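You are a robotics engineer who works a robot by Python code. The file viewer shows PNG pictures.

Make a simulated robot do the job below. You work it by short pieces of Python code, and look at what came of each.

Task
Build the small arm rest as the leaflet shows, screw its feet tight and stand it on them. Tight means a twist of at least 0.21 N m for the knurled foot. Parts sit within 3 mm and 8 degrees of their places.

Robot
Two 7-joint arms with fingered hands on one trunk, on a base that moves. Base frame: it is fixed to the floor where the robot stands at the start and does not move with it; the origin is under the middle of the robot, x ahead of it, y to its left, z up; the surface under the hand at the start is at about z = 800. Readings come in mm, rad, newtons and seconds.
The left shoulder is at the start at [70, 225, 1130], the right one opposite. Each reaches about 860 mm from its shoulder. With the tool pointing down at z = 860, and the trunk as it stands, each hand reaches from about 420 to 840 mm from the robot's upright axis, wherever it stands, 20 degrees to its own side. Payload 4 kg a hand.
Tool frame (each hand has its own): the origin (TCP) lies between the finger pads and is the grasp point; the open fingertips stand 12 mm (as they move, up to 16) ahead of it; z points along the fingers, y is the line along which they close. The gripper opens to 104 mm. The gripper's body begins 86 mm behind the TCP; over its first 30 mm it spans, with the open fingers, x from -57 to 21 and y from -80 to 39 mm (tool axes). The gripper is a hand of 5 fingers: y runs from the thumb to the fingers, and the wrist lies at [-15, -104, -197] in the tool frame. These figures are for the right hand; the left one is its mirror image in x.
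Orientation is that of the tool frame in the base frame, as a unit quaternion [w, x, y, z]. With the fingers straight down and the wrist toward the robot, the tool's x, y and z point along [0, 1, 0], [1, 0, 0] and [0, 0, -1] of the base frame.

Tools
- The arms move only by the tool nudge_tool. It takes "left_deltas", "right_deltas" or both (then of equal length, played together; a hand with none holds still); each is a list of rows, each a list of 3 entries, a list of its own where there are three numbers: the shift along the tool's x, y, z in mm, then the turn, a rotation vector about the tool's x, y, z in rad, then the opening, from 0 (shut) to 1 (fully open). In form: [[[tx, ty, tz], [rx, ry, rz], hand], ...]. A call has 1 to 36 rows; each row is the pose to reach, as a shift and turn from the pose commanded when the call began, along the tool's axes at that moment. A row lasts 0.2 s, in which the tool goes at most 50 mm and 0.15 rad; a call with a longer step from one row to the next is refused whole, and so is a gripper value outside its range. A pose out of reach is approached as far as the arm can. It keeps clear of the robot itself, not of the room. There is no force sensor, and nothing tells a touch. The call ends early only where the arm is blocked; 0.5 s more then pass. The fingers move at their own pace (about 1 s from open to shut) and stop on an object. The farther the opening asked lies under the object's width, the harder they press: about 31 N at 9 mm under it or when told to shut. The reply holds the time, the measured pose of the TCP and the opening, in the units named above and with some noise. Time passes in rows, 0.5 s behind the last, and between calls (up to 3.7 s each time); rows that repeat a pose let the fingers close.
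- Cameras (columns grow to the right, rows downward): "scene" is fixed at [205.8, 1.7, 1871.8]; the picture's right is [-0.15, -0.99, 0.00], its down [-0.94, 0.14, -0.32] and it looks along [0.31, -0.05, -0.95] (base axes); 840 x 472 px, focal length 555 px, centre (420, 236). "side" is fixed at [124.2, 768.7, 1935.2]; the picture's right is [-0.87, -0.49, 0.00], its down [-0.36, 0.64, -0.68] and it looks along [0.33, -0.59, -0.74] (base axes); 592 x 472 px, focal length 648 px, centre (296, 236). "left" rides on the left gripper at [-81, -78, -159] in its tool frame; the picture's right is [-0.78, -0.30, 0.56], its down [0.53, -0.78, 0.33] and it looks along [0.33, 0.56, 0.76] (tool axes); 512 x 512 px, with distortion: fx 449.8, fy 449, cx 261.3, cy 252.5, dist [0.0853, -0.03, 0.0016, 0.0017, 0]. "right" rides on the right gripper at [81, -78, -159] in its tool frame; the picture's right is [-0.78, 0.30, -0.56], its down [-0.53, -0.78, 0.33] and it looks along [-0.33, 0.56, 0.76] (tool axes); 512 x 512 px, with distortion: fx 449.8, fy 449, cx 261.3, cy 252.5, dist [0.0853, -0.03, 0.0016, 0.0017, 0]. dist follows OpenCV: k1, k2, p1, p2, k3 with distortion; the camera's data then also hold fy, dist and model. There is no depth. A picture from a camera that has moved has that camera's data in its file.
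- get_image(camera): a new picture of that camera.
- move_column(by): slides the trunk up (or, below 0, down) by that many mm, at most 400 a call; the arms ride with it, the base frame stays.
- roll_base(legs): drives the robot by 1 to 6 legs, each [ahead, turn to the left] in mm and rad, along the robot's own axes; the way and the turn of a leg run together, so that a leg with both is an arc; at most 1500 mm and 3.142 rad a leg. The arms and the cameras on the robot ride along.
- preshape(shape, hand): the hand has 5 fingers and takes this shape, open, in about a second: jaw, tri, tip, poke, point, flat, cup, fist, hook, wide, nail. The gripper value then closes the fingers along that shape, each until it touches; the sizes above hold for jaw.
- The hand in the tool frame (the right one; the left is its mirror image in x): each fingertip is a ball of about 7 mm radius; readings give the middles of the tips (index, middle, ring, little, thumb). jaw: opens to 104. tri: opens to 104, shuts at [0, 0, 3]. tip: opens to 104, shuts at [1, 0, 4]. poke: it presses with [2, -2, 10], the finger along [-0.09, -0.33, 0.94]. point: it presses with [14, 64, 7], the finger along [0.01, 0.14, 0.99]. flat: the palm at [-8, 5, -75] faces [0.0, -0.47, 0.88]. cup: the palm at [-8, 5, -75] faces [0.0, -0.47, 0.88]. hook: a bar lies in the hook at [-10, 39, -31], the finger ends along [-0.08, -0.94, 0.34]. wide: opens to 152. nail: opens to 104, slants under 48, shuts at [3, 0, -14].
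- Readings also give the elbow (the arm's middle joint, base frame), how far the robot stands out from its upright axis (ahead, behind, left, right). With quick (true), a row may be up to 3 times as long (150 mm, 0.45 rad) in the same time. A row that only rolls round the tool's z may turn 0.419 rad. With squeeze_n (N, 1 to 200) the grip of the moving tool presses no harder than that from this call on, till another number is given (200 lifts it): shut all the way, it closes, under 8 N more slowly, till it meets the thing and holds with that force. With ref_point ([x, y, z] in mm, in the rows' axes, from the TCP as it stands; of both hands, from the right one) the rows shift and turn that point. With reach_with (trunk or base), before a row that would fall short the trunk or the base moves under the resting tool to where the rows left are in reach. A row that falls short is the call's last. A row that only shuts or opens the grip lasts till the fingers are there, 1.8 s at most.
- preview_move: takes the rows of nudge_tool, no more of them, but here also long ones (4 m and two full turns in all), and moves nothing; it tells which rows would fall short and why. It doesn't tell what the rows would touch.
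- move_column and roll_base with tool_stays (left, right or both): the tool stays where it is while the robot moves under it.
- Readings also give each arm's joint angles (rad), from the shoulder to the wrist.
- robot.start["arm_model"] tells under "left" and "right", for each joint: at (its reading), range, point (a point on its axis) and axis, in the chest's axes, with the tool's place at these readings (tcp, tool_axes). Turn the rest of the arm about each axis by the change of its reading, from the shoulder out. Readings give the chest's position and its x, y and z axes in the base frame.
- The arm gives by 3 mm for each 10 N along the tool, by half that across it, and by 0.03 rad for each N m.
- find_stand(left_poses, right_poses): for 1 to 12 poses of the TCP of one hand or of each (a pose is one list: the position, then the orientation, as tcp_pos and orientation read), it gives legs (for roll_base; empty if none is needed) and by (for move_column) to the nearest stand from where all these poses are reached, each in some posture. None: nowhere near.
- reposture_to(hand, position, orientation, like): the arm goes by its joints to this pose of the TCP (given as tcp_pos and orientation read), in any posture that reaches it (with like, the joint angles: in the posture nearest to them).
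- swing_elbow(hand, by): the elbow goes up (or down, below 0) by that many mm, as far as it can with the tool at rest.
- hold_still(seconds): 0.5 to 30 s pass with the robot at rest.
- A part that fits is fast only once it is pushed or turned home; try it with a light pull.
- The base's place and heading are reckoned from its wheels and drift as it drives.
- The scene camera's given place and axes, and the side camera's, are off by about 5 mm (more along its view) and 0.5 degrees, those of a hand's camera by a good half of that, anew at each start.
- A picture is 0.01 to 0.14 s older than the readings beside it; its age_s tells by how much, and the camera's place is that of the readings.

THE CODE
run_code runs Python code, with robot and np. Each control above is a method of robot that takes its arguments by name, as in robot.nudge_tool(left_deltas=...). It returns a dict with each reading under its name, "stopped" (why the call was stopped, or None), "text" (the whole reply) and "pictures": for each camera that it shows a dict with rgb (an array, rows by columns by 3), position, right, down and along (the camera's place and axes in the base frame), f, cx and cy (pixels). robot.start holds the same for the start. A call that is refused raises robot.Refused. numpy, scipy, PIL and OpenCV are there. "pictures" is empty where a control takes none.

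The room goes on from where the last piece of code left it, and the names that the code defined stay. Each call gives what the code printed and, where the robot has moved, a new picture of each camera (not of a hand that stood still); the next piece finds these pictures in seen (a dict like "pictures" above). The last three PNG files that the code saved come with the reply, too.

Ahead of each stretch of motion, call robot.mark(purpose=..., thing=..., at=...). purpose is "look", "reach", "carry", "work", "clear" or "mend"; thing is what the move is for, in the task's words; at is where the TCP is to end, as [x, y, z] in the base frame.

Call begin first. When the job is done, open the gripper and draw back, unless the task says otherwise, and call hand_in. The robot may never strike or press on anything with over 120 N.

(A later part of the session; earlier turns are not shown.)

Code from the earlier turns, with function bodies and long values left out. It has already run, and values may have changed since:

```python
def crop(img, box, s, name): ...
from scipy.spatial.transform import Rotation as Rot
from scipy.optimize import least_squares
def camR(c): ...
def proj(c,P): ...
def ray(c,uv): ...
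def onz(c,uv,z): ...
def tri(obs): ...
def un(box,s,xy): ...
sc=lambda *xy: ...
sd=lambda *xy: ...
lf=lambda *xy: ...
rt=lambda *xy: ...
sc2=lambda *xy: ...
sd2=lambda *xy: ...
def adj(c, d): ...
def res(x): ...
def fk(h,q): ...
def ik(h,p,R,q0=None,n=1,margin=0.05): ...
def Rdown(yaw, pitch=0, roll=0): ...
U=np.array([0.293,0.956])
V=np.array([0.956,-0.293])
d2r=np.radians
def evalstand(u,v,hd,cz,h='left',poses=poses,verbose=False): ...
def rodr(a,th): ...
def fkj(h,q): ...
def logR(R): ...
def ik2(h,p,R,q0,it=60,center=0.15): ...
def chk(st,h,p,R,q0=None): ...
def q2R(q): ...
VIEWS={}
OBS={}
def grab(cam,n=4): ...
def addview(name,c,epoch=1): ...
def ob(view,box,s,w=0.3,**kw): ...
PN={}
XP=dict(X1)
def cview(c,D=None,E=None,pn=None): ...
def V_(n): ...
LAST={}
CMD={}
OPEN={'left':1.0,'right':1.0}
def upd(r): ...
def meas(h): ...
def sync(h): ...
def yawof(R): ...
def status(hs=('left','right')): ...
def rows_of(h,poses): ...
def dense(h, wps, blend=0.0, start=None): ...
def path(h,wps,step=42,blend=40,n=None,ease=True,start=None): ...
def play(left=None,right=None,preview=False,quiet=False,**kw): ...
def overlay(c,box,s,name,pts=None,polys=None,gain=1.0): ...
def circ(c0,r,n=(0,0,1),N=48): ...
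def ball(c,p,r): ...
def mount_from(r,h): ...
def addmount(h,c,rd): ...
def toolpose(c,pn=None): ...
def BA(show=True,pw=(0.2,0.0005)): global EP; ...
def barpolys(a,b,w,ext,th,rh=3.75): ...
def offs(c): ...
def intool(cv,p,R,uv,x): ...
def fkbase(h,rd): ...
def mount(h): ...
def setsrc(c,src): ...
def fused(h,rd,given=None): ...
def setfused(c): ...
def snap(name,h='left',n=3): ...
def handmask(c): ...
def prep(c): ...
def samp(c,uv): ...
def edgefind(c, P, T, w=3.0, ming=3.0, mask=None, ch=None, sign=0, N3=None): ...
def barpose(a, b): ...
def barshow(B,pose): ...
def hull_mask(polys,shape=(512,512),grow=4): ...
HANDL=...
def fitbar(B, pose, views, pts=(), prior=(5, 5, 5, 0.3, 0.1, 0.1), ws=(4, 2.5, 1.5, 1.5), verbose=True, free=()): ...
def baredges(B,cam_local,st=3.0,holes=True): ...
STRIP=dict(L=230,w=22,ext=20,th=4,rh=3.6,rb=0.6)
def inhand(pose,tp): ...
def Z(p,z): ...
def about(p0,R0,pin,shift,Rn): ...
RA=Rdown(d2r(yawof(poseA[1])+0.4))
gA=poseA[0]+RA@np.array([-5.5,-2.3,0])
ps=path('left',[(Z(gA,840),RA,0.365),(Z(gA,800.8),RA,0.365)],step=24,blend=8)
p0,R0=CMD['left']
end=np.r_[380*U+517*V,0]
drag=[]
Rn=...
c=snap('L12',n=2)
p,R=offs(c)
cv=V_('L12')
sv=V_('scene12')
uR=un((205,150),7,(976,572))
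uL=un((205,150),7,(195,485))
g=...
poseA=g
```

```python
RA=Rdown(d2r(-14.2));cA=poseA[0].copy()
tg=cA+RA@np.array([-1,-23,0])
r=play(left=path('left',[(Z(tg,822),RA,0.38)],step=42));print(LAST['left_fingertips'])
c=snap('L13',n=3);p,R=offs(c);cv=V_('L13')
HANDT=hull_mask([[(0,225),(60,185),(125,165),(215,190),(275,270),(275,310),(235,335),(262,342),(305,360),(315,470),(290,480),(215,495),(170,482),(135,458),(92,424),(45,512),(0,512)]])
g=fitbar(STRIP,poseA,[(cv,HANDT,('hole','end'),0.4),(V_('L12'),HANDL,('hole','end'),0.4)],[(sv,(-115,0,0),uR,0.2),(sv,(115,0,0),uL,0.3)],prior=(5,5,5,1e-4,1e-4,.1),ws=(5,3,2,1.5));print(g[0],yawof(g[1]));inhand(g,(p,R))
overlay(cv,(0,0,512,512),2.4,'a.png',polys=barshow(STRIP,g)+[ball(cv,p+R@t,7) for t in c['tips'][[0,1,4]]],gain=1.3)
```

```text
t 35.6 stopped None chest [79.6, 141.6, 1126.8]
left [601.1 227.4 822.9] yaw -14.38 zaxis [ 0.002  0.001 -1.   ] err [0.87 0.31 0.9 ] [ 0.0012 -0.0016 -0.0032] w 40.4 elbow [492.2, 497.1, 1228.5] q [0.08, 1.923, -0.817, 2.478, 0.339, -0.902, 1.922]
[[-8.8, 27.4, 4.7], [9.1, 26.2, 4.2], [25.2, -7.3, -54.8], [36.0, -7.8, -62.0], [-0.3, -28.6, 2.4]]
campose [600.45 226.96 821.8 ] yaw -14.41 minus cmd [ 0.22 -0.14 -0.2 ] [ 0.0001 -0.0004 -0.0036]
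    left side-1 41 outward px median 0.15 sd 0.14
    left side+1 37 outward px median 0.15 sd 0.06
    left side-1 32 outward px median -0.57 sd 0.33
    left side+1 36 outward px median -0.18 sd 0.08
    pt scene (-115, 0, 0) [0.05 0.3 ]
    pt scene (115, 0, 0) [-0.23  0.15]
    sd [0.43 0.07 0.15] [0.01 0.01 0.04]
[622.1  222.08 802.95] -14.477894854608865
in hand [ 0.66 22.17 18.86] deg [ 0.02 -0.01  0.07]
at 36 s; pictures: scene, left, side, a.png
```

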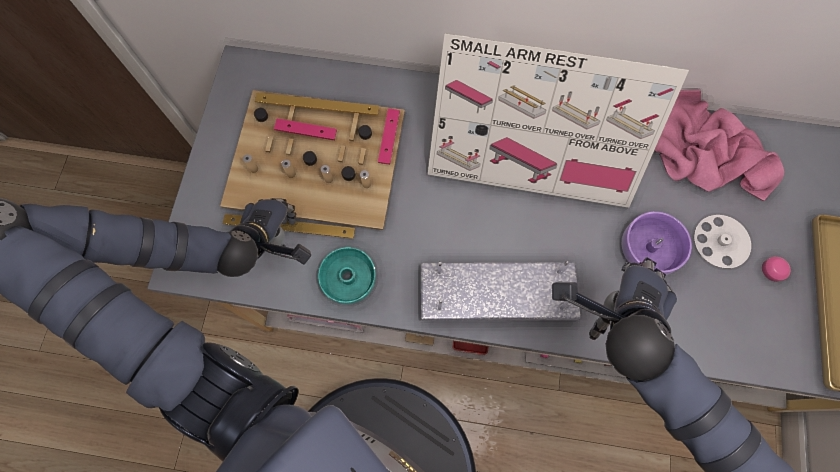

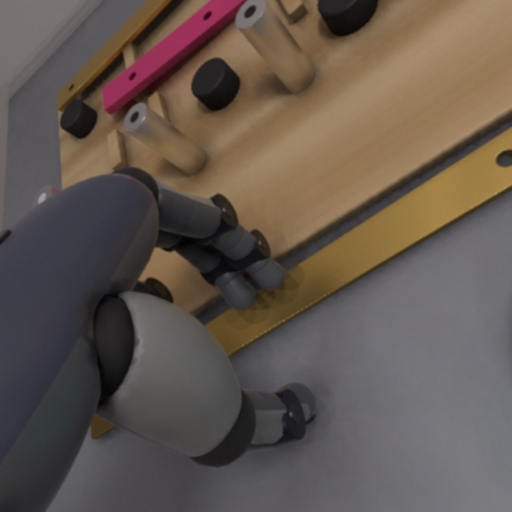

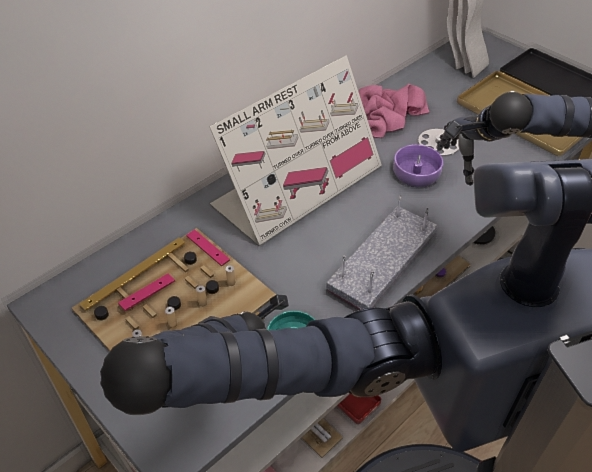

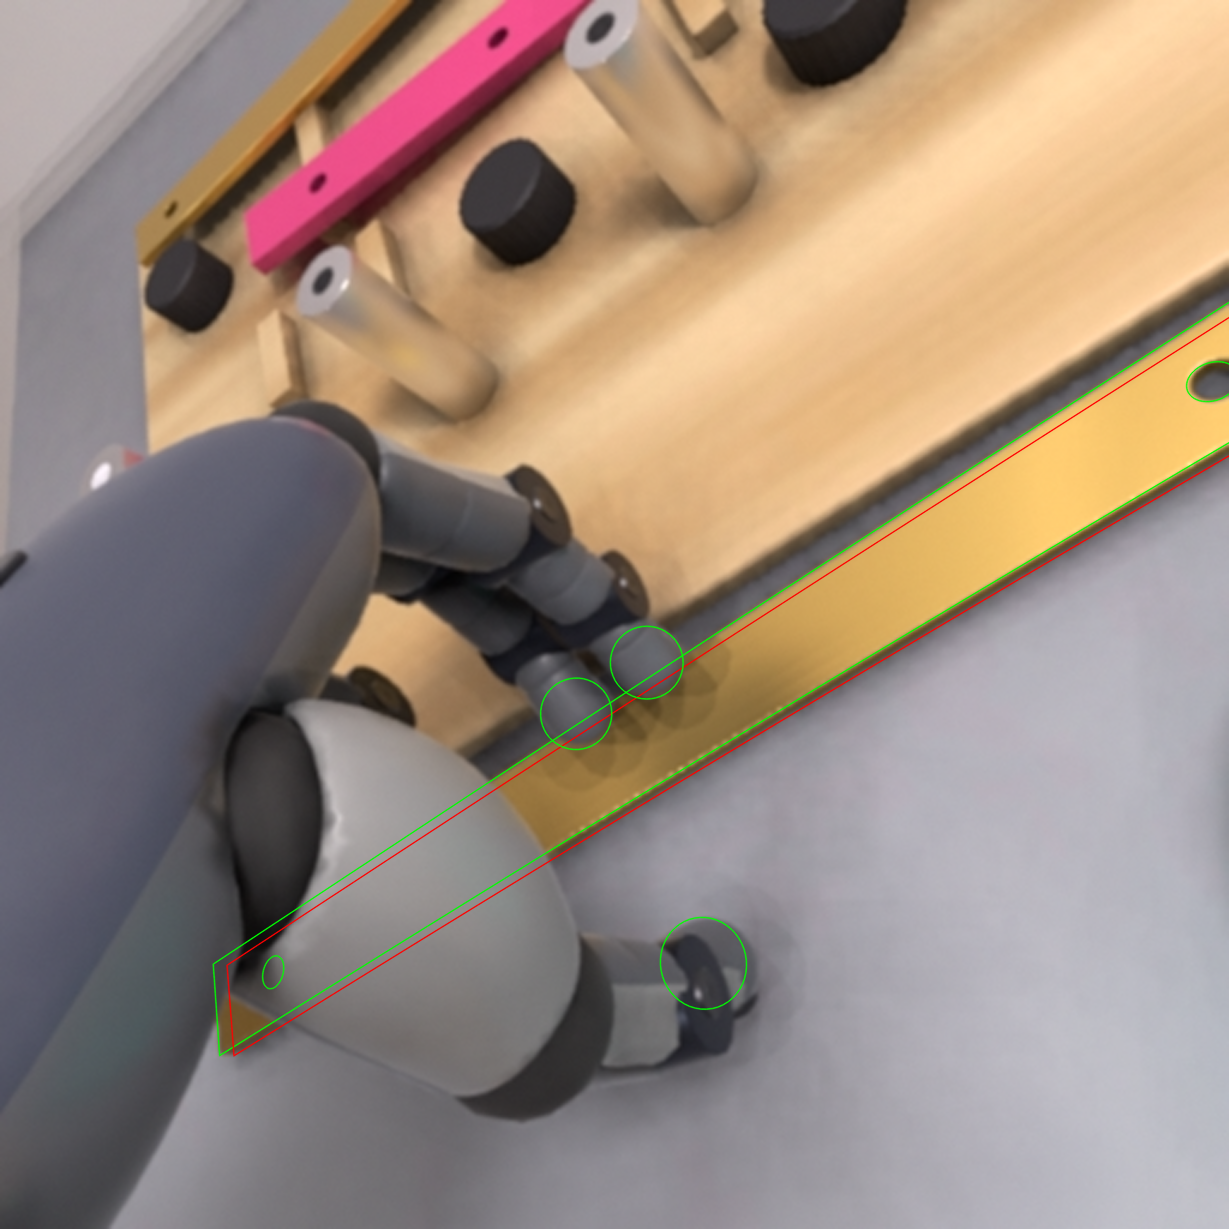

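```python
robot.mark(purpose="mend",thing="long strip",at=[598,228,812])
r=upd(robot.move_column(by=50,tool_stays='left'));sync('right');status()
p0,R0=CMD['left'];y=R0[:,1]
ps=[(Z(p0,816),R0,0.38),(Z(p0,812),R0,0.38),(Z(p0-y*7,812),R0,0.38),(Z(p0-y*17,812),R0,0.38),(Z(p0-y*25,812),R0,0.38),(Z(p0-y*25,818),R0,0.38),(Z(p0-y*10,819),R0,0.36),(Z(p0-y*2,818),R0,0.34)]
play(left=ps,preview=True);
```

```text
t 36.9 stopped None chest [79.6, 142.4, 1179.1]
left [601.1 226.6 819.4] yaw -14.29 zaxis [ 0.  0. -1.] err [ 0.87 -0.49 -2.6 ] [ 0.      0.     -0.0016] w 39.4 elbow [508.5, 501.6, 1221.0] q [0.021, 1.745, -0.859, 2.386, 0.195, -0.956, 1.918]
right [ 344.6 -308.9 1080.6] yaw -41.48 zaxis [ 0.  0. -1.] err [0. 0. 0.] [0. 0. 0.] w 103.6 elbow [-13.3, -394.9, 1243.0] q [1.847, 0.881, -1.541, 2.149, 1.234, -1.487, 1.279]
8 rows: every row is in reach
left fingertips at the last pose, as now bent (base frame): [[623.0, 211.0, 814.0], [627.0, 229.0, 814.0], [598.0, 253.0, 873.0], [600.0, 264.0, 880.0], [572.0, 234.0, 815.0]]
at 37 s; pictures: scene, right, side
```

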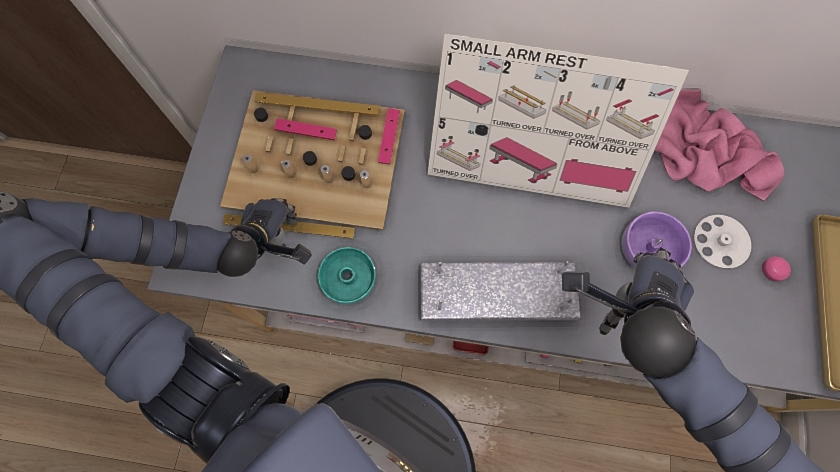

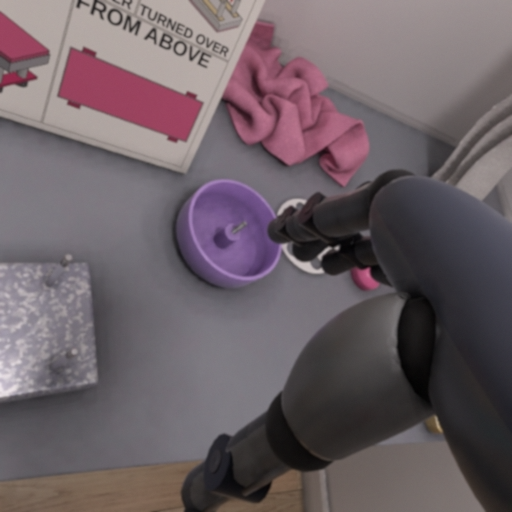

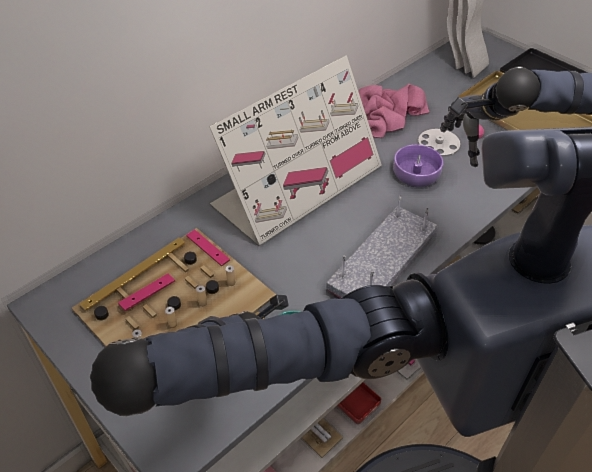

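```python
cR=snap('R2','right',3)
r=play(left=ps);print(LAST['left_fingertips'])
c=snap('L14',n=3);p,R=offs(c);cv=V_('L14');addview('scene14',grab('scene',2),0);sv=V_('scene14')
g0=(g[0]-y*24,g[1])
overlay(cv,(0,0,512,512),2.4,'a.png',polys=barshow(STRIP,g0),gain=1.3);overlay(sv,(205,190,385,290),7,'b.png',polys=barshow(STRIP,g0))
```

```text
t 38.9 stopped None chest [79.7, 142.6, 1179.1]
left [599.1 227.3 817.2] yaw -14.29 zaxis [ 0.  0. -1.] err [ 0.81 -0.28 -0.8 ] [ 0.      0.     -0.0016] w 36.6 elbow [506.9, 503.3, 1218.7] q [0.017, 1.737, -0.867, 2.382, 0.182, -0.958, 1.923]
[[-8.1, 24.0, 3.4], [8.9, 24.4, 4.4], [25.2, -7.3, -54.8], [35.9, -7.3, -61.1], [0.0, -24.8, 2.9]]
campose [599.06 227.89 817.62] yaw -14.32 minus cmd [ 0.77  0.31 -0.38] [ 0.0003  0.0004 -0.002 ]
at 39 s; pictures: scene, left, side, a.png, b.png
```

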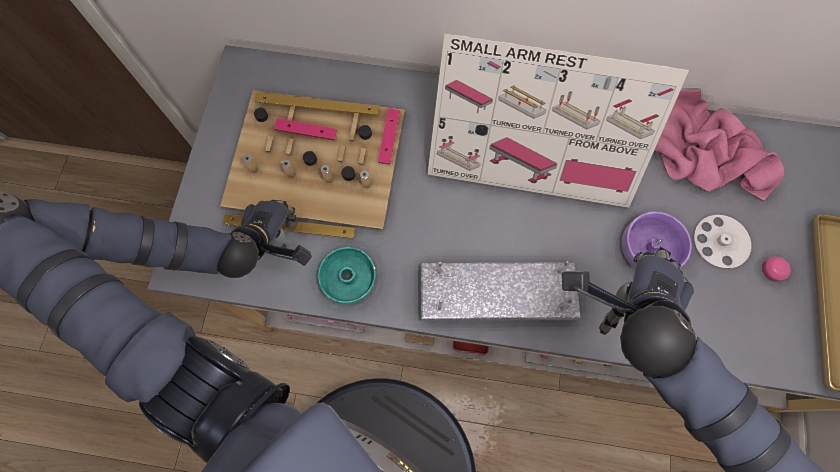

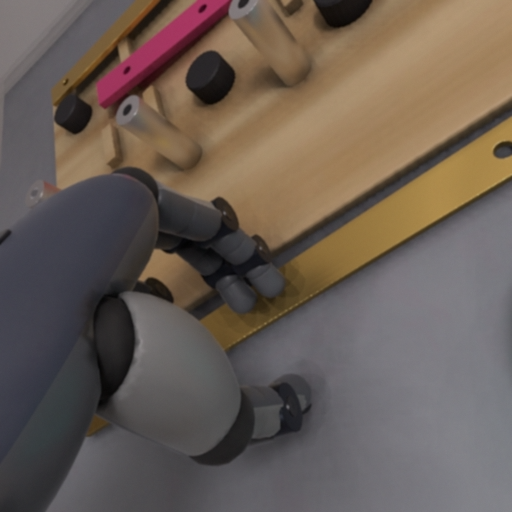

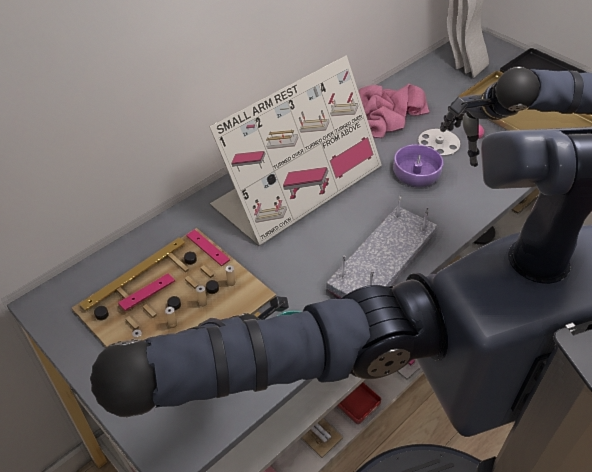

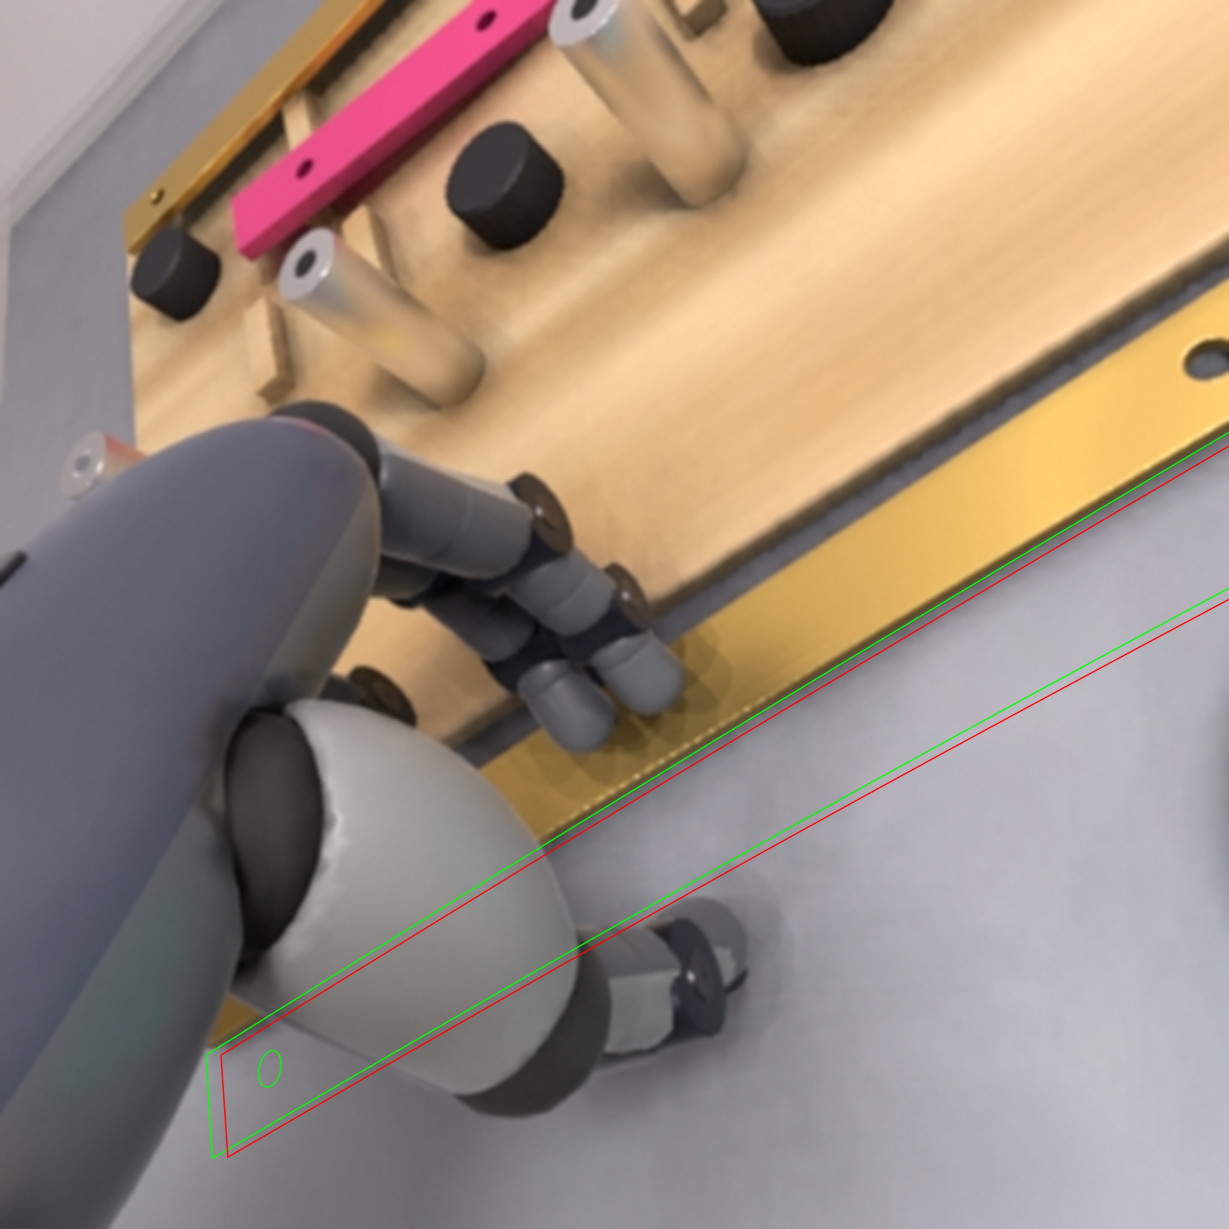

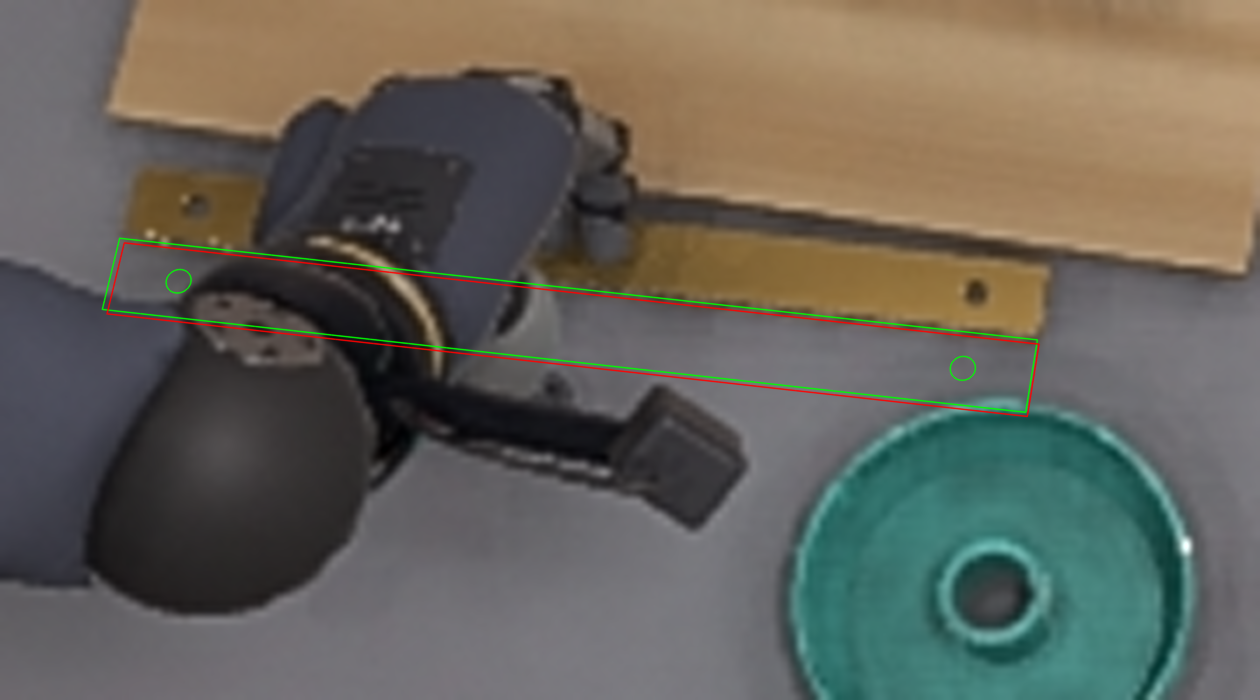

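```python
def blob(c,P,r,n=(0,0,1),w=(3,1.5,1.2),uv0=None,verbose=False):
    # middle of a round hole seen near P: shifts the projected rim onto the picture's edges
    n=np.array(n,float);a=np.cross(n,[1,0,0] if abs(n[0])<.9 else [0,1,0]);a/=np.linalg.norm(a);b=np.cross(n,a)
    t=np.linspace(0,2*np.pi,32,endpoint=False);N=np.outer(np.cos(t),a)+np.outer(np.sin(t),b);T=np.cross(n,N)
    R=camR(c);P=np.array(P,float);dep=(P-c['position'])@R[2]
    if uv0 is not None:
        o,d=ray(c,uv0);P=o+d*dep/(d@R[2])
    x=np.array([0,0,r])
    for ww in w:
        Q=P+x[0]*R[0]+x[1]*R[1]+x[2]*N;i,uv,nn=edgefind(c,Q,T,w=ww,N3=N)
        if len(i)<10:return None,9
        f=lambda x:np.r_[((proj(c,P+x[0]*R[0]+x[1]*R[1]+x[2]*N[i])-uv)*nn).sum(1)/0.25,(x[2]-r)/(0.1*r)]
        s=least_squares(f,x,loss='cauchy');x=s.x
    e=np.abs(s.fun[:-1])*.25;q=np.percentile(e,75)
    if verbose:print('r %.2f q %.2f n %d'%(x[2],q,len(i)))
    return proj(c,P+x[0]*R[0]+x[1]*R[1])[0],q
def autoobs(n,keys,mask=None,sg=0.25,verbose=True):
    c=V_(n)
    for k in keys:
        u=proj(c,XP[k])
        if not(10<u[0,0]<502 and 10<u[0,1]<502) or (mask is not None and not mask(u)[0]) or (XP[k]-c['position'])@c['along']<50: continue
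        uv,q=blob(c,XP[k],3.5)
        if uv is not None and q<0.35: OBS[n][k]=(uv,sg)
        if verbose: print(n,k,None if uv is None else (uv-u[0]).round(2),round(q,2),end=' | ')
    if verbose:print()
HK=['B_L','B_R','C_L','C_R','D_F','D_N','S1','S2','S3','S4']
HANDB=hull_mask([[(0,225),(60,185),(125,165),(215,190),(275,270),(275,310),(305,360),(315,470),(290,480),(215,495),(170,482),(135,458),(92,424),(45,512),(0,512)]],grow=8)
for n in('L2','L3','L4','L7','L9','L10b','L12','L13','L14'): autoobs(n,HK,HANDB)
for n,uv0 in(('L13',(505,159)),('L14',(503,150))):
    uv,q=blob(V_(n),g[0]-115*g[1][:,0],3.6,uv0=uv0,verbose=True);OBS[n]['A3_R']=(uv,0.3)
ob('scene14',(205,190),7,0.25,A3_R=(976,292));XP['A3_R']=g[0]-115*g[1][:,0]
BA(show=['A3','A2_R','PNL_t','S2','D_N'],pw=(0.35,0.001))
for n in('L12','L13','L14'):print(n,PN[n][:3],1000*PN[n][3:])
```

```text
L2 B_R [0.22 0.14] 0.11 | L2 C_R [-0.1   0.41] 0.1 | L2 D_N [-0.07  0.42] 0.11 | L2 S3 [0.05 0.14] 0.05 | L2 S4 [-0.07  0.33] 0.07 | 
L3 B_L [0.16 0.14] 0.14 | L3 C_L [-0.02  0.03] 0.21 | L3 C_R [-0.1   0.23] 0.19 | L3 S3 [0.02 0.15] 0.07 | 
L4 B_L [0.46 0.05] 0.22 | L4 C_L [0.13 0.04] 0.19 | L4 C_R [0.04 0.18] 0.28 | L4 S3 [0.16 0.15] 0.08 | 
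L7 B_L [-0.31 -0.53] 0.28 | L7 C_L [-0.55 -0.61] 0.19 | L7 C_R [-0.46 -0.61] 0.24 | L7 S3 [-0.52 -0.8 ] 0.09 | 
L9 B_L [ 0.74 -0.08] 0.13 | L9 C_R [ 0.26 -0.12] 0.17 | L9 S3 [ 0.45 -0.64] 0.06 | 
L10b C_R [-0.17 -0.18] 0.13 | L10b D_N [-0.33 -0.22] 0.1 | L10b S3 [-0.17 -0.68] 0.07 | L10b S4 [-0.01 -0.82] 0.07 | 
L12 S1 [0.67 0.36] 0.28 | L12 S2 [ 1.18 -0.63] 0.07 | L12 S3 [ 1.24 -1.18] 0.07 | 
L13 B_L [1.48 0.03] 0.13 | L13 C_L [ 1.28 -0.07] 0.17 | L13 C_R [1.09 0.26] 0.17 | L13 S2 [ 1.49 -0.31] 0.09 | L13 S3 [ 1.34 -0.18] 0.04 | 
L14 B_L [0.24 0.19] 0.19 | L14 C_L [-0.06  0.02] 0.14 | L14 S2 [ 0.06 -0.17] 0.09 | 
r 3.69 q 0.06 n 18
r 3.64 q 0.13 n 21
  tip L2 [1.41 1.38]
  tip L2 [-0.35 -1.4 ]
  tip L3 [ 0.84 -1.58]
  tip L3 [-0.58  2.58]
cost 31.8 n 221 EP [-0.08 -0.32] 0.5793551178562898
scene [-5.11 -2.12  6.01] [-0.01 -0.03  0.02] +- [3.02 2.81 1.92] [0.14 0.15 0.14]
side [-0.7  -1.42  6.92] [0.25 0.08 0.1 ] +- [2.95 3.01 2.01] [0.12 0.13 0.13]
left [ 0.45 -0.78  0.83] [ 0.01 -0.18  0.08] +- [0.6  0.55 1.04] [0.09 0.09 0.1 ]
right [-1.49  0.26 -4.45] [ 0.17  0.15 -0.17] +- [1.37 1.31 1.6 ] [0.16 0.17 0.17]
A2_R [657.87 117.89 812.32] +- [0.67 0.55 1.27]
A3_R [593.36 110.73 803.02] +- [0.88 0.66 1.74]
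D_N [759.23   5.55 813.8 ] +- [0.72 0.65 1.21]
PNL_top [405.62 -54.5  901.49] +- [1.03 0.95 1.78]
S2 [733.72 208.15 857.79] +- [0.61 0.6  1.07]
L12 [-0.01  0.11  0.01] [ 0.54 -0.12 -0.34]
L13 [-0.16  0.18  0.31] [ 0.17 -0.9   0.55]
L14 [ 0.14 -0.05 -0.14] [-0.02 -0.05 -0.38]
at 39 s; pictures: none, as the robot has not moved
```

```python
p0,R0=CMD['left'];y=R0[:,1]
r=play(left=[(Z(p0+y*3,813),R0,0.34),(Z(p0+y*3,809),R0,0.34)]);print(LAST['left_fingertips'])
c=snap('L15',n=2);p,R=offs(c);cv=V_('L15')
overlay(cv,(180,180,400,460),4,'a.png',gain=1.3)
```

```text
t 39.8 stopped None chest [79.2, 142.4, 1177.8]
left [603.  226.4 815.2] yaw -14.22 zaxis [ 0.015 -0.003 -1.   ] err [ 1.8  -0.45  6.2 ] [-0.0033 -0.0153 -0.0003] w 35.8 elbow [507.6, 502.0, 1210.8] q [0.016, 1.717, -0.869, 2.367, 0.159, -0.963, 1.927]
[[-8.5, 21.2, 3.7], [9.8, 23.1, 2.7], [25.2, -7.3, -54.8], [35.9, -7.3, -61.1], [0.0, -26.0, 3.7]]
campose [602.86 226.44 813.91] yaw -14.26 minus cmd [ 1.66 -0.41  4.91] [-0.0048 -0.0145 -0.001 ]
at 40 s; pictures: scene, left, side, a.png
```

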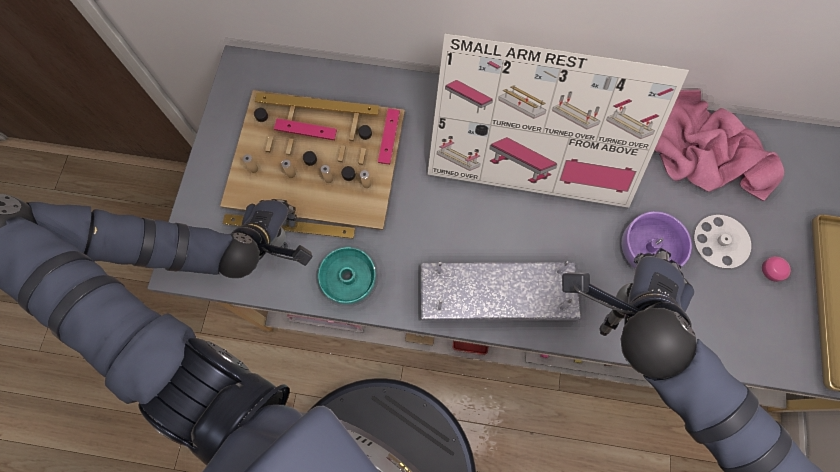

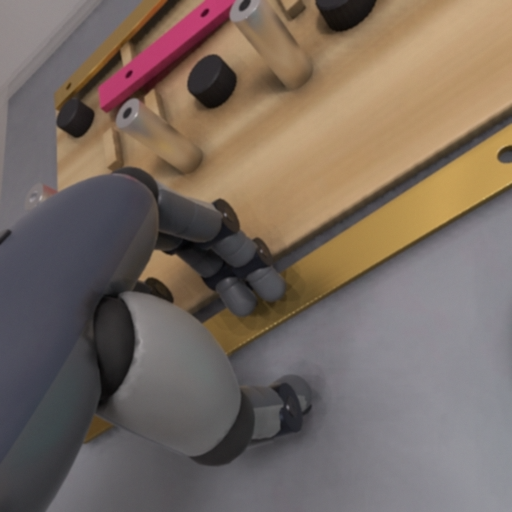

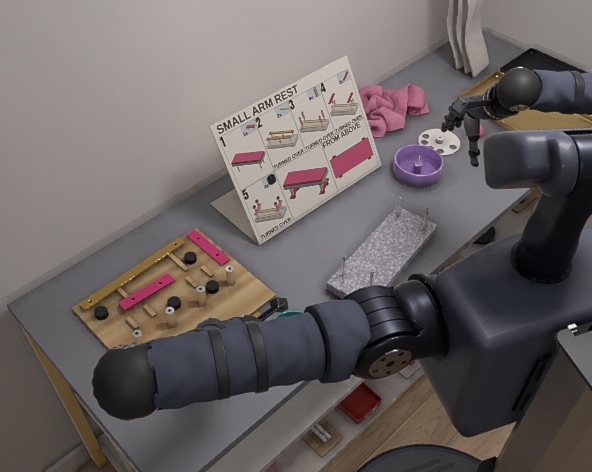

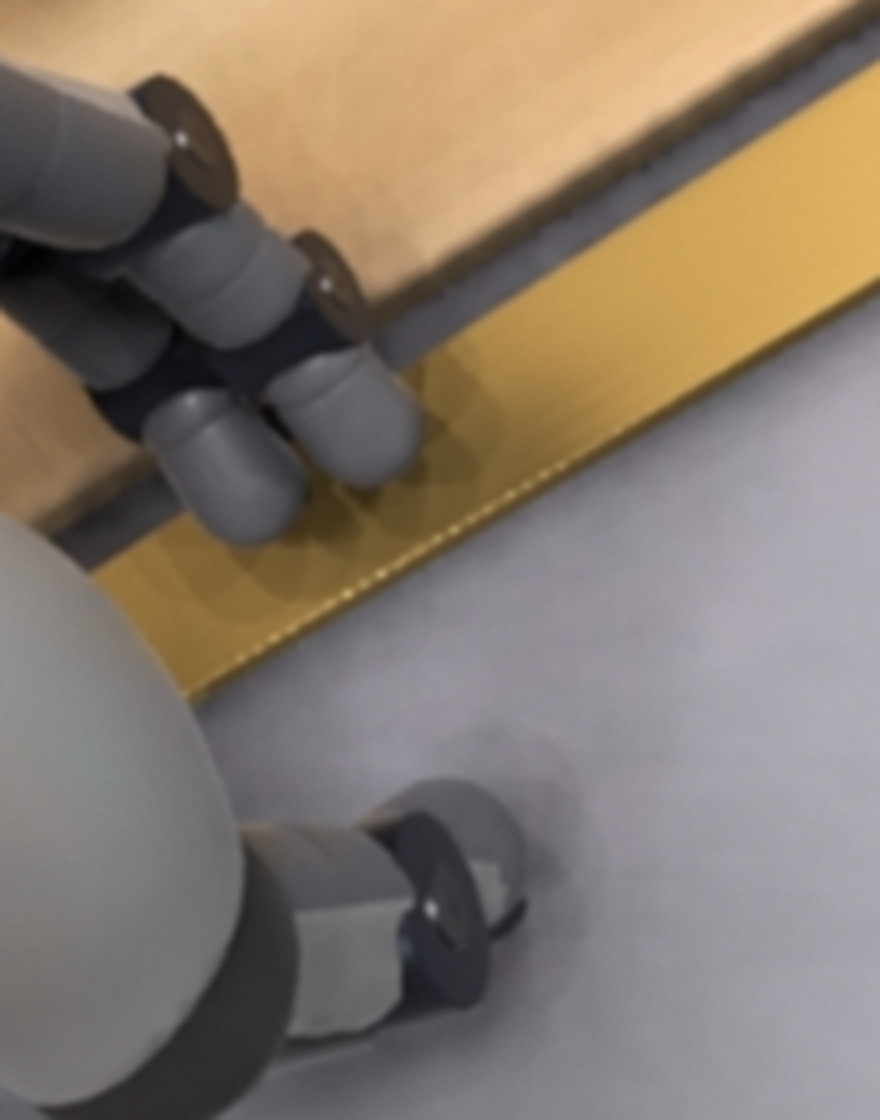

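```python
gS=g;cS=gS[0];RS=Rdown(d2r(-14.4));idx=np.array([-8.3,24,0])
def tcp_for(xy,z,R=RS,pt=idx): return Z(cS+RS@np.array([xy[0],xy[1],0])-R@pt,z)
R2=Rdown(d2r(-6.2));cN=cS+RS@np.array([-54,-16.5,0])
robot.mark(purpose="mend",thing="long strip",at=tcp_for((87,-29),811.6).round().tolist())
p0,R0=CMD['left']
ps=[(Z(p0,819),RS,0.34)]+path('left',[(tcp_for((147,7),825),RS,0.34)],start=(Z(p0,819),RS,0.34),step=45)
ps+=[(tcp_for((147,7),816),RS,0.34),(tcp_for((147,7),811.6),RS,0.34),(tcp_for((141,7),811.6),RS,0.34)]
for t in(.2,.42,.64,.85,1): ps.append((tcp_for((141-54*t,7-36*t),811.6),RS,0.34))
ps.append((tcp_for((90,-29),822),RS,0.34))
ps+=path('left',[(Z(cN,824),R2,0.34)],start=ps[-1],step=45)
play(left=ps,preview=True);r=play(left=ps)
c=snap('L16',n=3);p,R=offs(c);cv=V_('L16');addview('scene16',grab('scene',2),0);sv=V_('scene16')
g0=(Z(cN,803),R2)
overlay(cv,(0,0,512,512),2.4,'a.png',polys=barshow(STRIP,g0),gain=1.3);overlay(sv,(205,190,405,290),7,'b.png',polys=barshow(STRIP,g0))
```

```text
20 rows: every row is in reach
left fingertips at the last pose, as now bent (base frame): [[614.0, 163.0, 821.0], [617.0, 179.0, 821.0], [589.0, 199.0, 879.0], [589.0, 210.0, 885.0], [567.0, 176.0, 821.0]]
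t 44.2 stopped None chest [78.1, 142.2, 1180.5]
left [592.7 173.5 825.9] yaw -6.49 zaxis [-0.001  0.001 -1.   ] err [ 0.01 -0.38  1.9 ] [ 0.0015  0.0013 -0.005 ] w 35.3 elbow [515.4, 493.6, 1124.9] q [0.218, 1.443, -0.853, 2.398, 0.333, -1.342, 1.78]
campose [591.72 174.03 825.21] yaw -6.56 minus cmd [-0.97  0.15  1.21] [ 0.0024  0.0011 -0.0064]
at 44 s; pictures: scene, left, side, a.png, b.png
```

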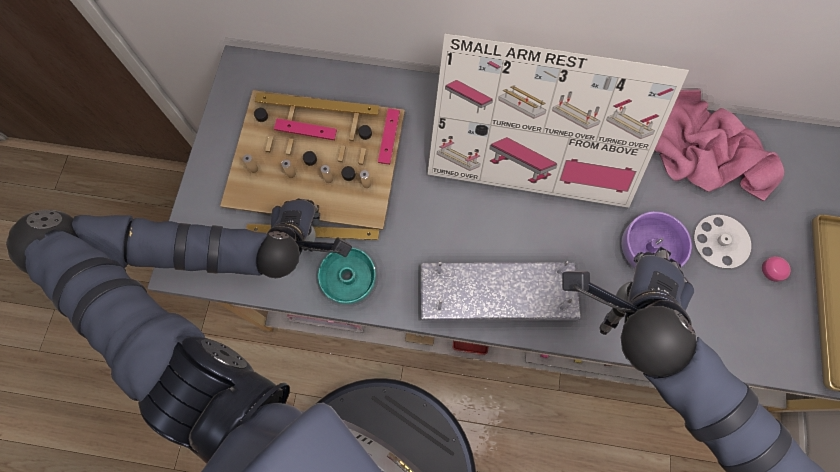

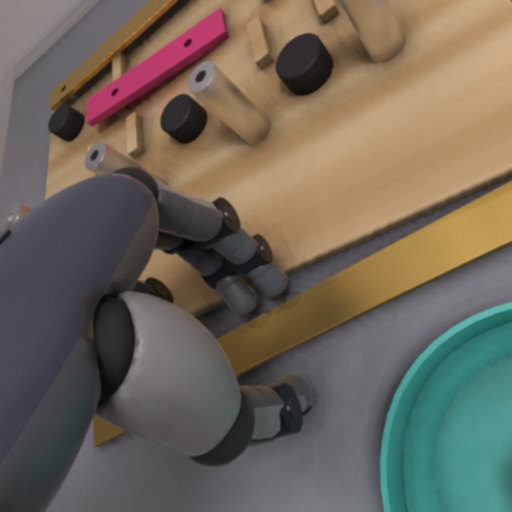

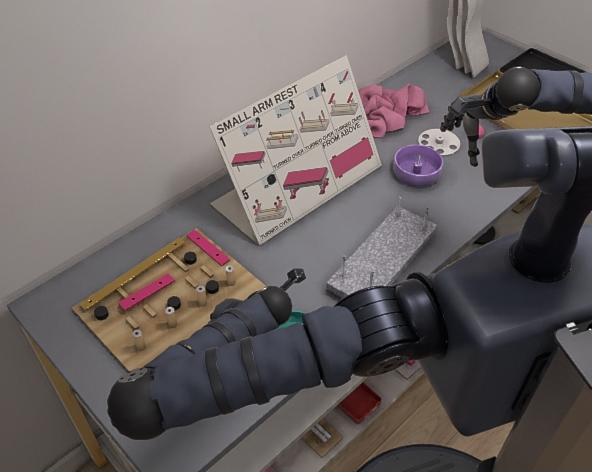

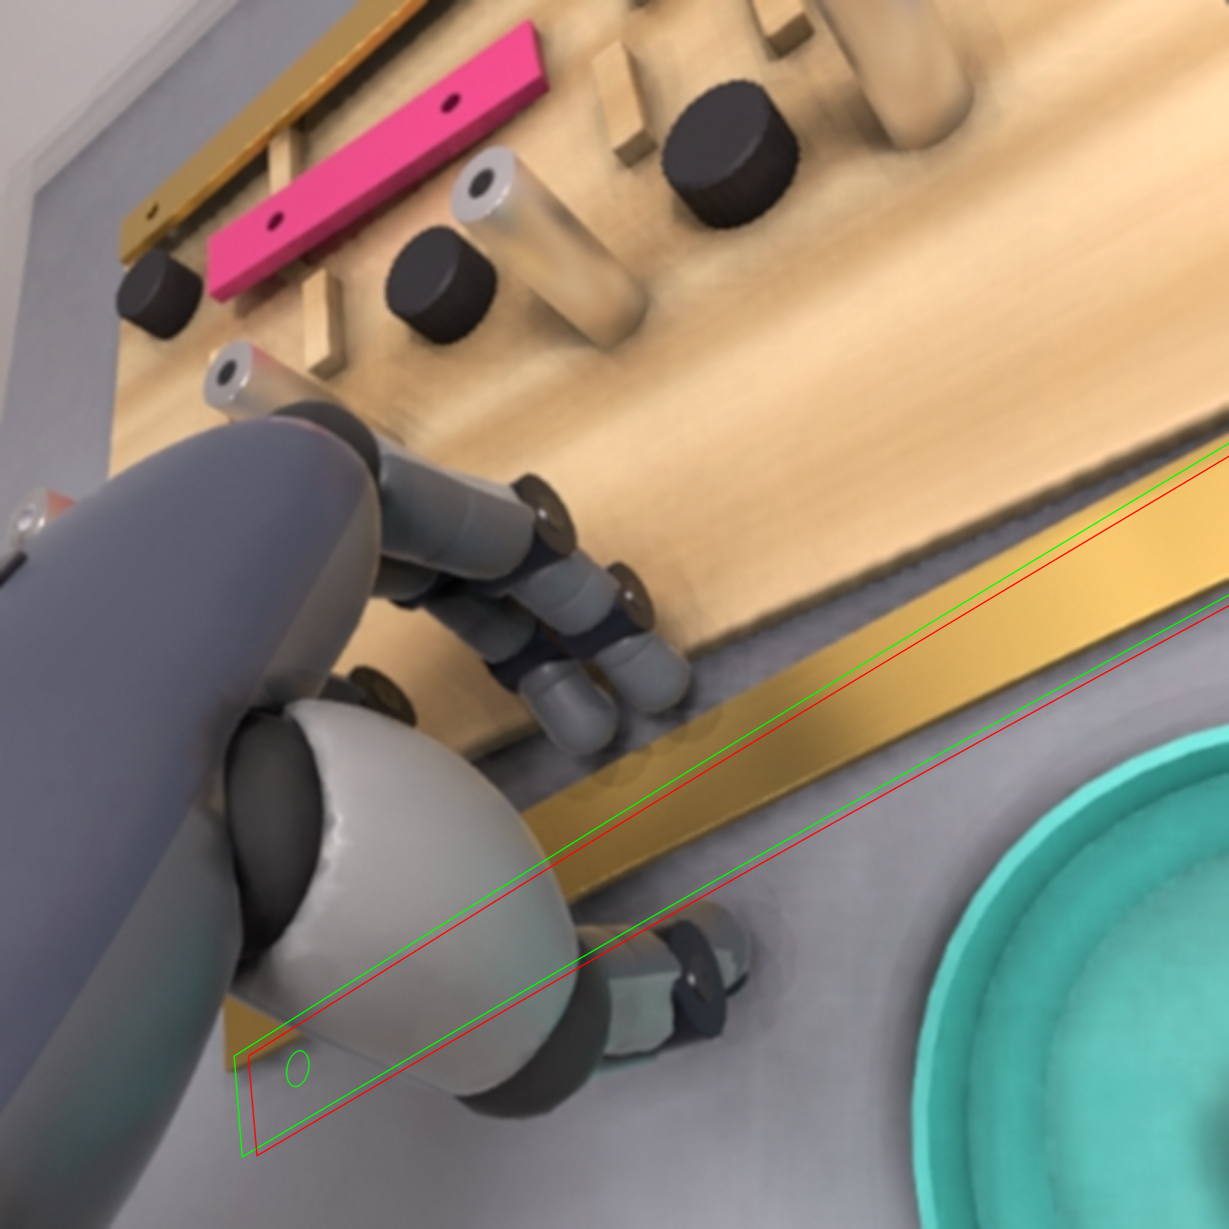

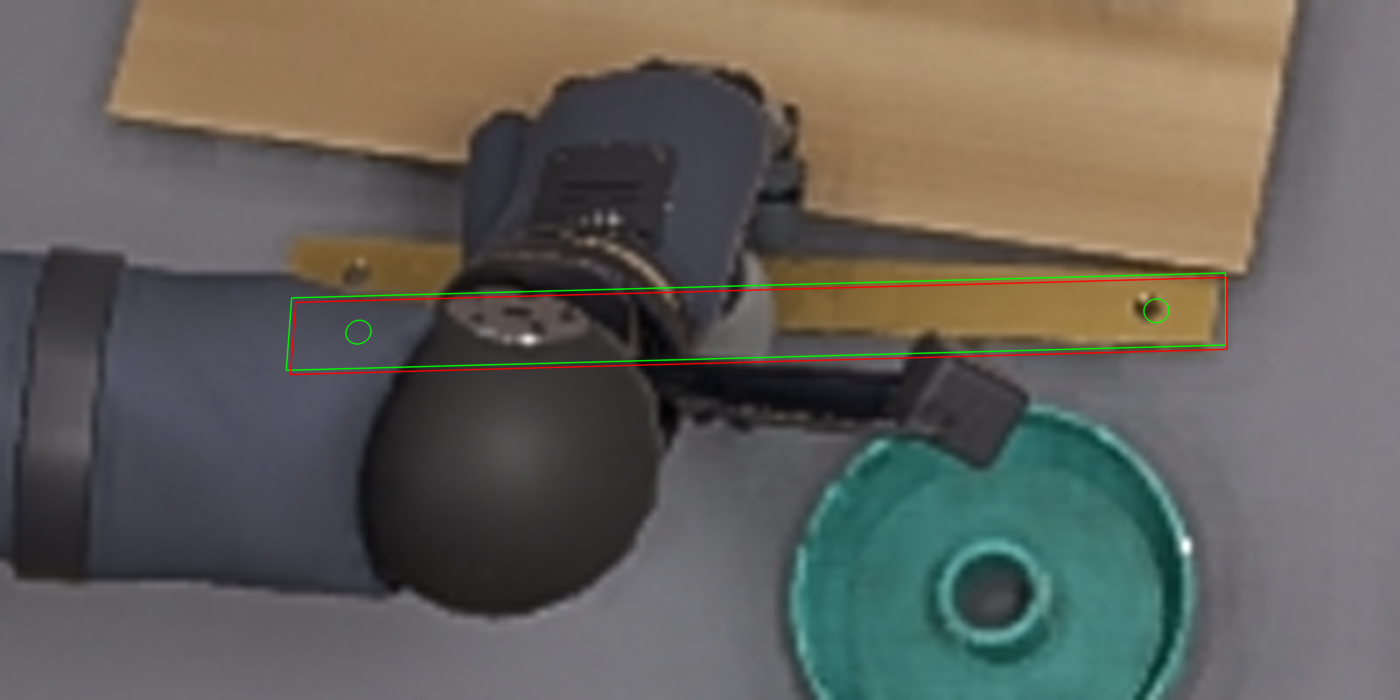

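```python
autoobs('L16',HK,HANDB)
def pnpview(n,keys=None,pw=(0.35,0.001)):
    ks=[k for k in OBS[n] if k in XP and (keys is None or k in keys)]
    X=np.array([XP[k] for k in ks]);uv=np.array([OBS[n][k][0] for k in ks]);w=np.array([OBS[n][k][1] for k in ks])
    f=lambda x:np.r_[((proj(cview(VIEWS[n],pn=x),X)-uv)/w[:,None]).ravel(),x[:3]/pw[0],x[3:]/pw[1]]
    s=least_squares(f,np.zeros(6),x_scale=[1,1,1,.003,.003,.003],loss='soft_l1');PN[n]=s.x;print('pnp',n,s.x[:3],1000*s.x[3:],'cost %.1f'%s.cost,len(ks))
def truetool(n):
    p,R=toolpose(VIEWS[n]);x=PN.get(n,np.zeros(6));Q=Rot.from_rotvec(x[3:]).as_matrix();c=np.asarray(VIEWS[n]['position'])
    return c+x[:3]+Q@(p-c),Q@R
pnpview('L16');cv=V_('L16');p,R=truetool('L16')
uR=un((205,190),7,(1148,308));uL=un((205,190),7,(355,272))
g=barpose(onz(sv,uR,803),onz(sv,uL,803))
g=fitbar(STRIP,g,[(cv,HANDT,('hole','end'),0.4)],[(sv,(-115,0,0),uR,0.3),(sv,(115,0,0),uL,0.3)],prior=(5,5,.01,1e-4,1e-4,.1),ws=(5,3,2,1.5));gS=g
print(g[0],yawof(g[1]));inhand(g,(p,R))
te=[onz(cv,np.array(uv)/2.4,808.3) for uv in((720,640),(1200,420))];te=[g[1].T@(t-g[0]) for t in te];print(te)
sl=(te[0][1]-te[1][1])/(te[0][0]-te[1][0]);print([(x,round(te[0][1]+sl*(x-te[0][0])-11,1)) for x in(-135,0,60,80,135)])
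# bowl rim
rim=np.array([(915,1100),(935,985),(1010,850),(1130,765),(1225,727)])/2.4
for z in(825,835,845):
    Q=np.array([onz(cv,u,z) for u in rim]);A=np.c_[2*Q[:,:2],np.ones(5)];s=np.linalg.lstsq(A,(Q[:,:2]**2).sum(1),rcond=None)[0];print(z,s[:2],np.sqrt(s[2]+s[0]**2+s[1]**2),onz(sv,(346.6,275.2),z),np.linalg.norm(onz(sv,(346.6,275.2),z)-onz(sv,(375.3,275.2),z)))
```

```text
L16 B_L [-0.54 -0.31] 0.2 | L16 C_L [-0.43 -0.69] 0.19 | L16 C_R [-0.3  -0.97] 0.25 | L16 S2 [-0.48 -0.43] 0.06 | L16 S3 [-0.22 -1.09] 0.07 | 
pnp L16 [ 0.07  0.25 -0.33] [ 0.28  0.68 -0.27] cost 2.2 5
    left side-1 35 outward px median 0.01 sd 0.13
    pt scene (-115, 0, 0) [0.09 0.81]
    pt scene (115, 0, 0) [-0.1   0.22]
    sd [0.5  0.07 0.01] [0.01 0.01 0.06]
[603.65 175.02 803.  ] -10.254989852077442
in hand [ 2.03 11.82 21.82] deg [-0.12 -0.14  3.67]
[array([-20.83,  19.58,  -5.3 ]), array([-110.18,   11.22,   -5.3 ])]
[(-135, np.float64(-2.1)), (0, np.float64(10.5)), (60, np.float64(16.1)), (80, np.float64(18.0)), (135, np.float64(23.1))]
825 [497.61 112.61] 54.59097528847126 [496.03 112.61 825.  ] 55.46466170012462
835 [498.08 111.93] 51.141815683872096 [493.28 111.61 835.  ] 54.93225371409427
845 [498.54 111.25] 47.69265607928218 [490.54 110.6  845.  ] 54.39984572806395
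at 44 s; pictures: none, as the robot has not moved
```

```python
cS=gS[0];RS=Rdown(d2r(-10.0));fm=np.array([0.5,24,0])
piv=cS+RS@np.array([-135,11,0]);Q=Rot.from_euler('z',d2r(8.8)).as_matrix();cN=piv+Q@(cS-piv);R2=Q@RS
a0=tcp_for((116,19),0,RS,fm)
def rotp(p,t): return piv+Rot.from_euler('z',d2r(9.2)*t).as_matrix()@(Z(p,piv[2])-piv)
robot.mark(purpose="mend",thing="long strip",at=Z(cN,813).round().tolist())
ps=path('left',[(Z(a0,824),RS,0.34)],step=45)+[(Z(a0,816),RS,0.34),(Z(a0,811.3),RS,0.34)]
for t in(.2,.5,.8,1): ps.append((Z(rotp(a0,t),811.3),Rot.from_euler('z',d2r(8.8)*t).as_matrix()@RS,0.34))
ps.append((Z(rotp(a0,.9),813),R2,0.34))
ps+=path('left',[(Z(cN,813.5),R2,0.34)],start=ps[-1],step=45)
play(left=ps,preview=True);r=play(left=ps)
c=snap('L17',n=3);autoobs('L17',HK,HANDB);pnpview('L17');p,R=truetool('L17');cv=V_('L17');addview('scene17',grab('scene',2),0);sv=V_('scene17')
g0=(Z(cN,803),R2)
overlay(cv,(0,0,512,512),2.4,'a.png',polys=barshow(STRIP,g0),gain=1.3);overlay(sv,(205,190,405,290),7,'b.png',polys=barshow(STRIP,g0))
```

```text
13 rows: every row is in reach
left fingertips at the last pose, as now bent (base frame): [[608.0, 165.0, 809.0], [608.0, 183.0, 809.0], [577.0, 200.0, 868.0], [576.0, 211.0, 874.0], [557.0, 175.0, 810.0]]
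t 47.3 stopped None chest [78.3, 141.9, 1180.5]
left [584.6 175.1 813.7] yaw -1.13 zaxis [-0.003  0.003 -1.   ] err [ 1.73 -0.26  0.2 ] [0.0029 0.0028 0.0011] w 35.1 elbow [516.7, 484.6, 1109.2] q [0.251, 1.386, -0.916, 2.4, 0.302, -1.442, 1.866]
L17 B_L [-0.77 -0.16] 0.2 | L17 C_L [-0.06  0.07] 0.2 | L17 S2 [-0.14  0.35] 0.06 | L17 S3 [0.04 0.21] 0.08 | 
pnp L17 [0.26 0.01 0.09] [-0.29  0.6  -0.1 ] cost 2.3 4
at 47 s; pictures: scene, left, side, a.png, b.png
```

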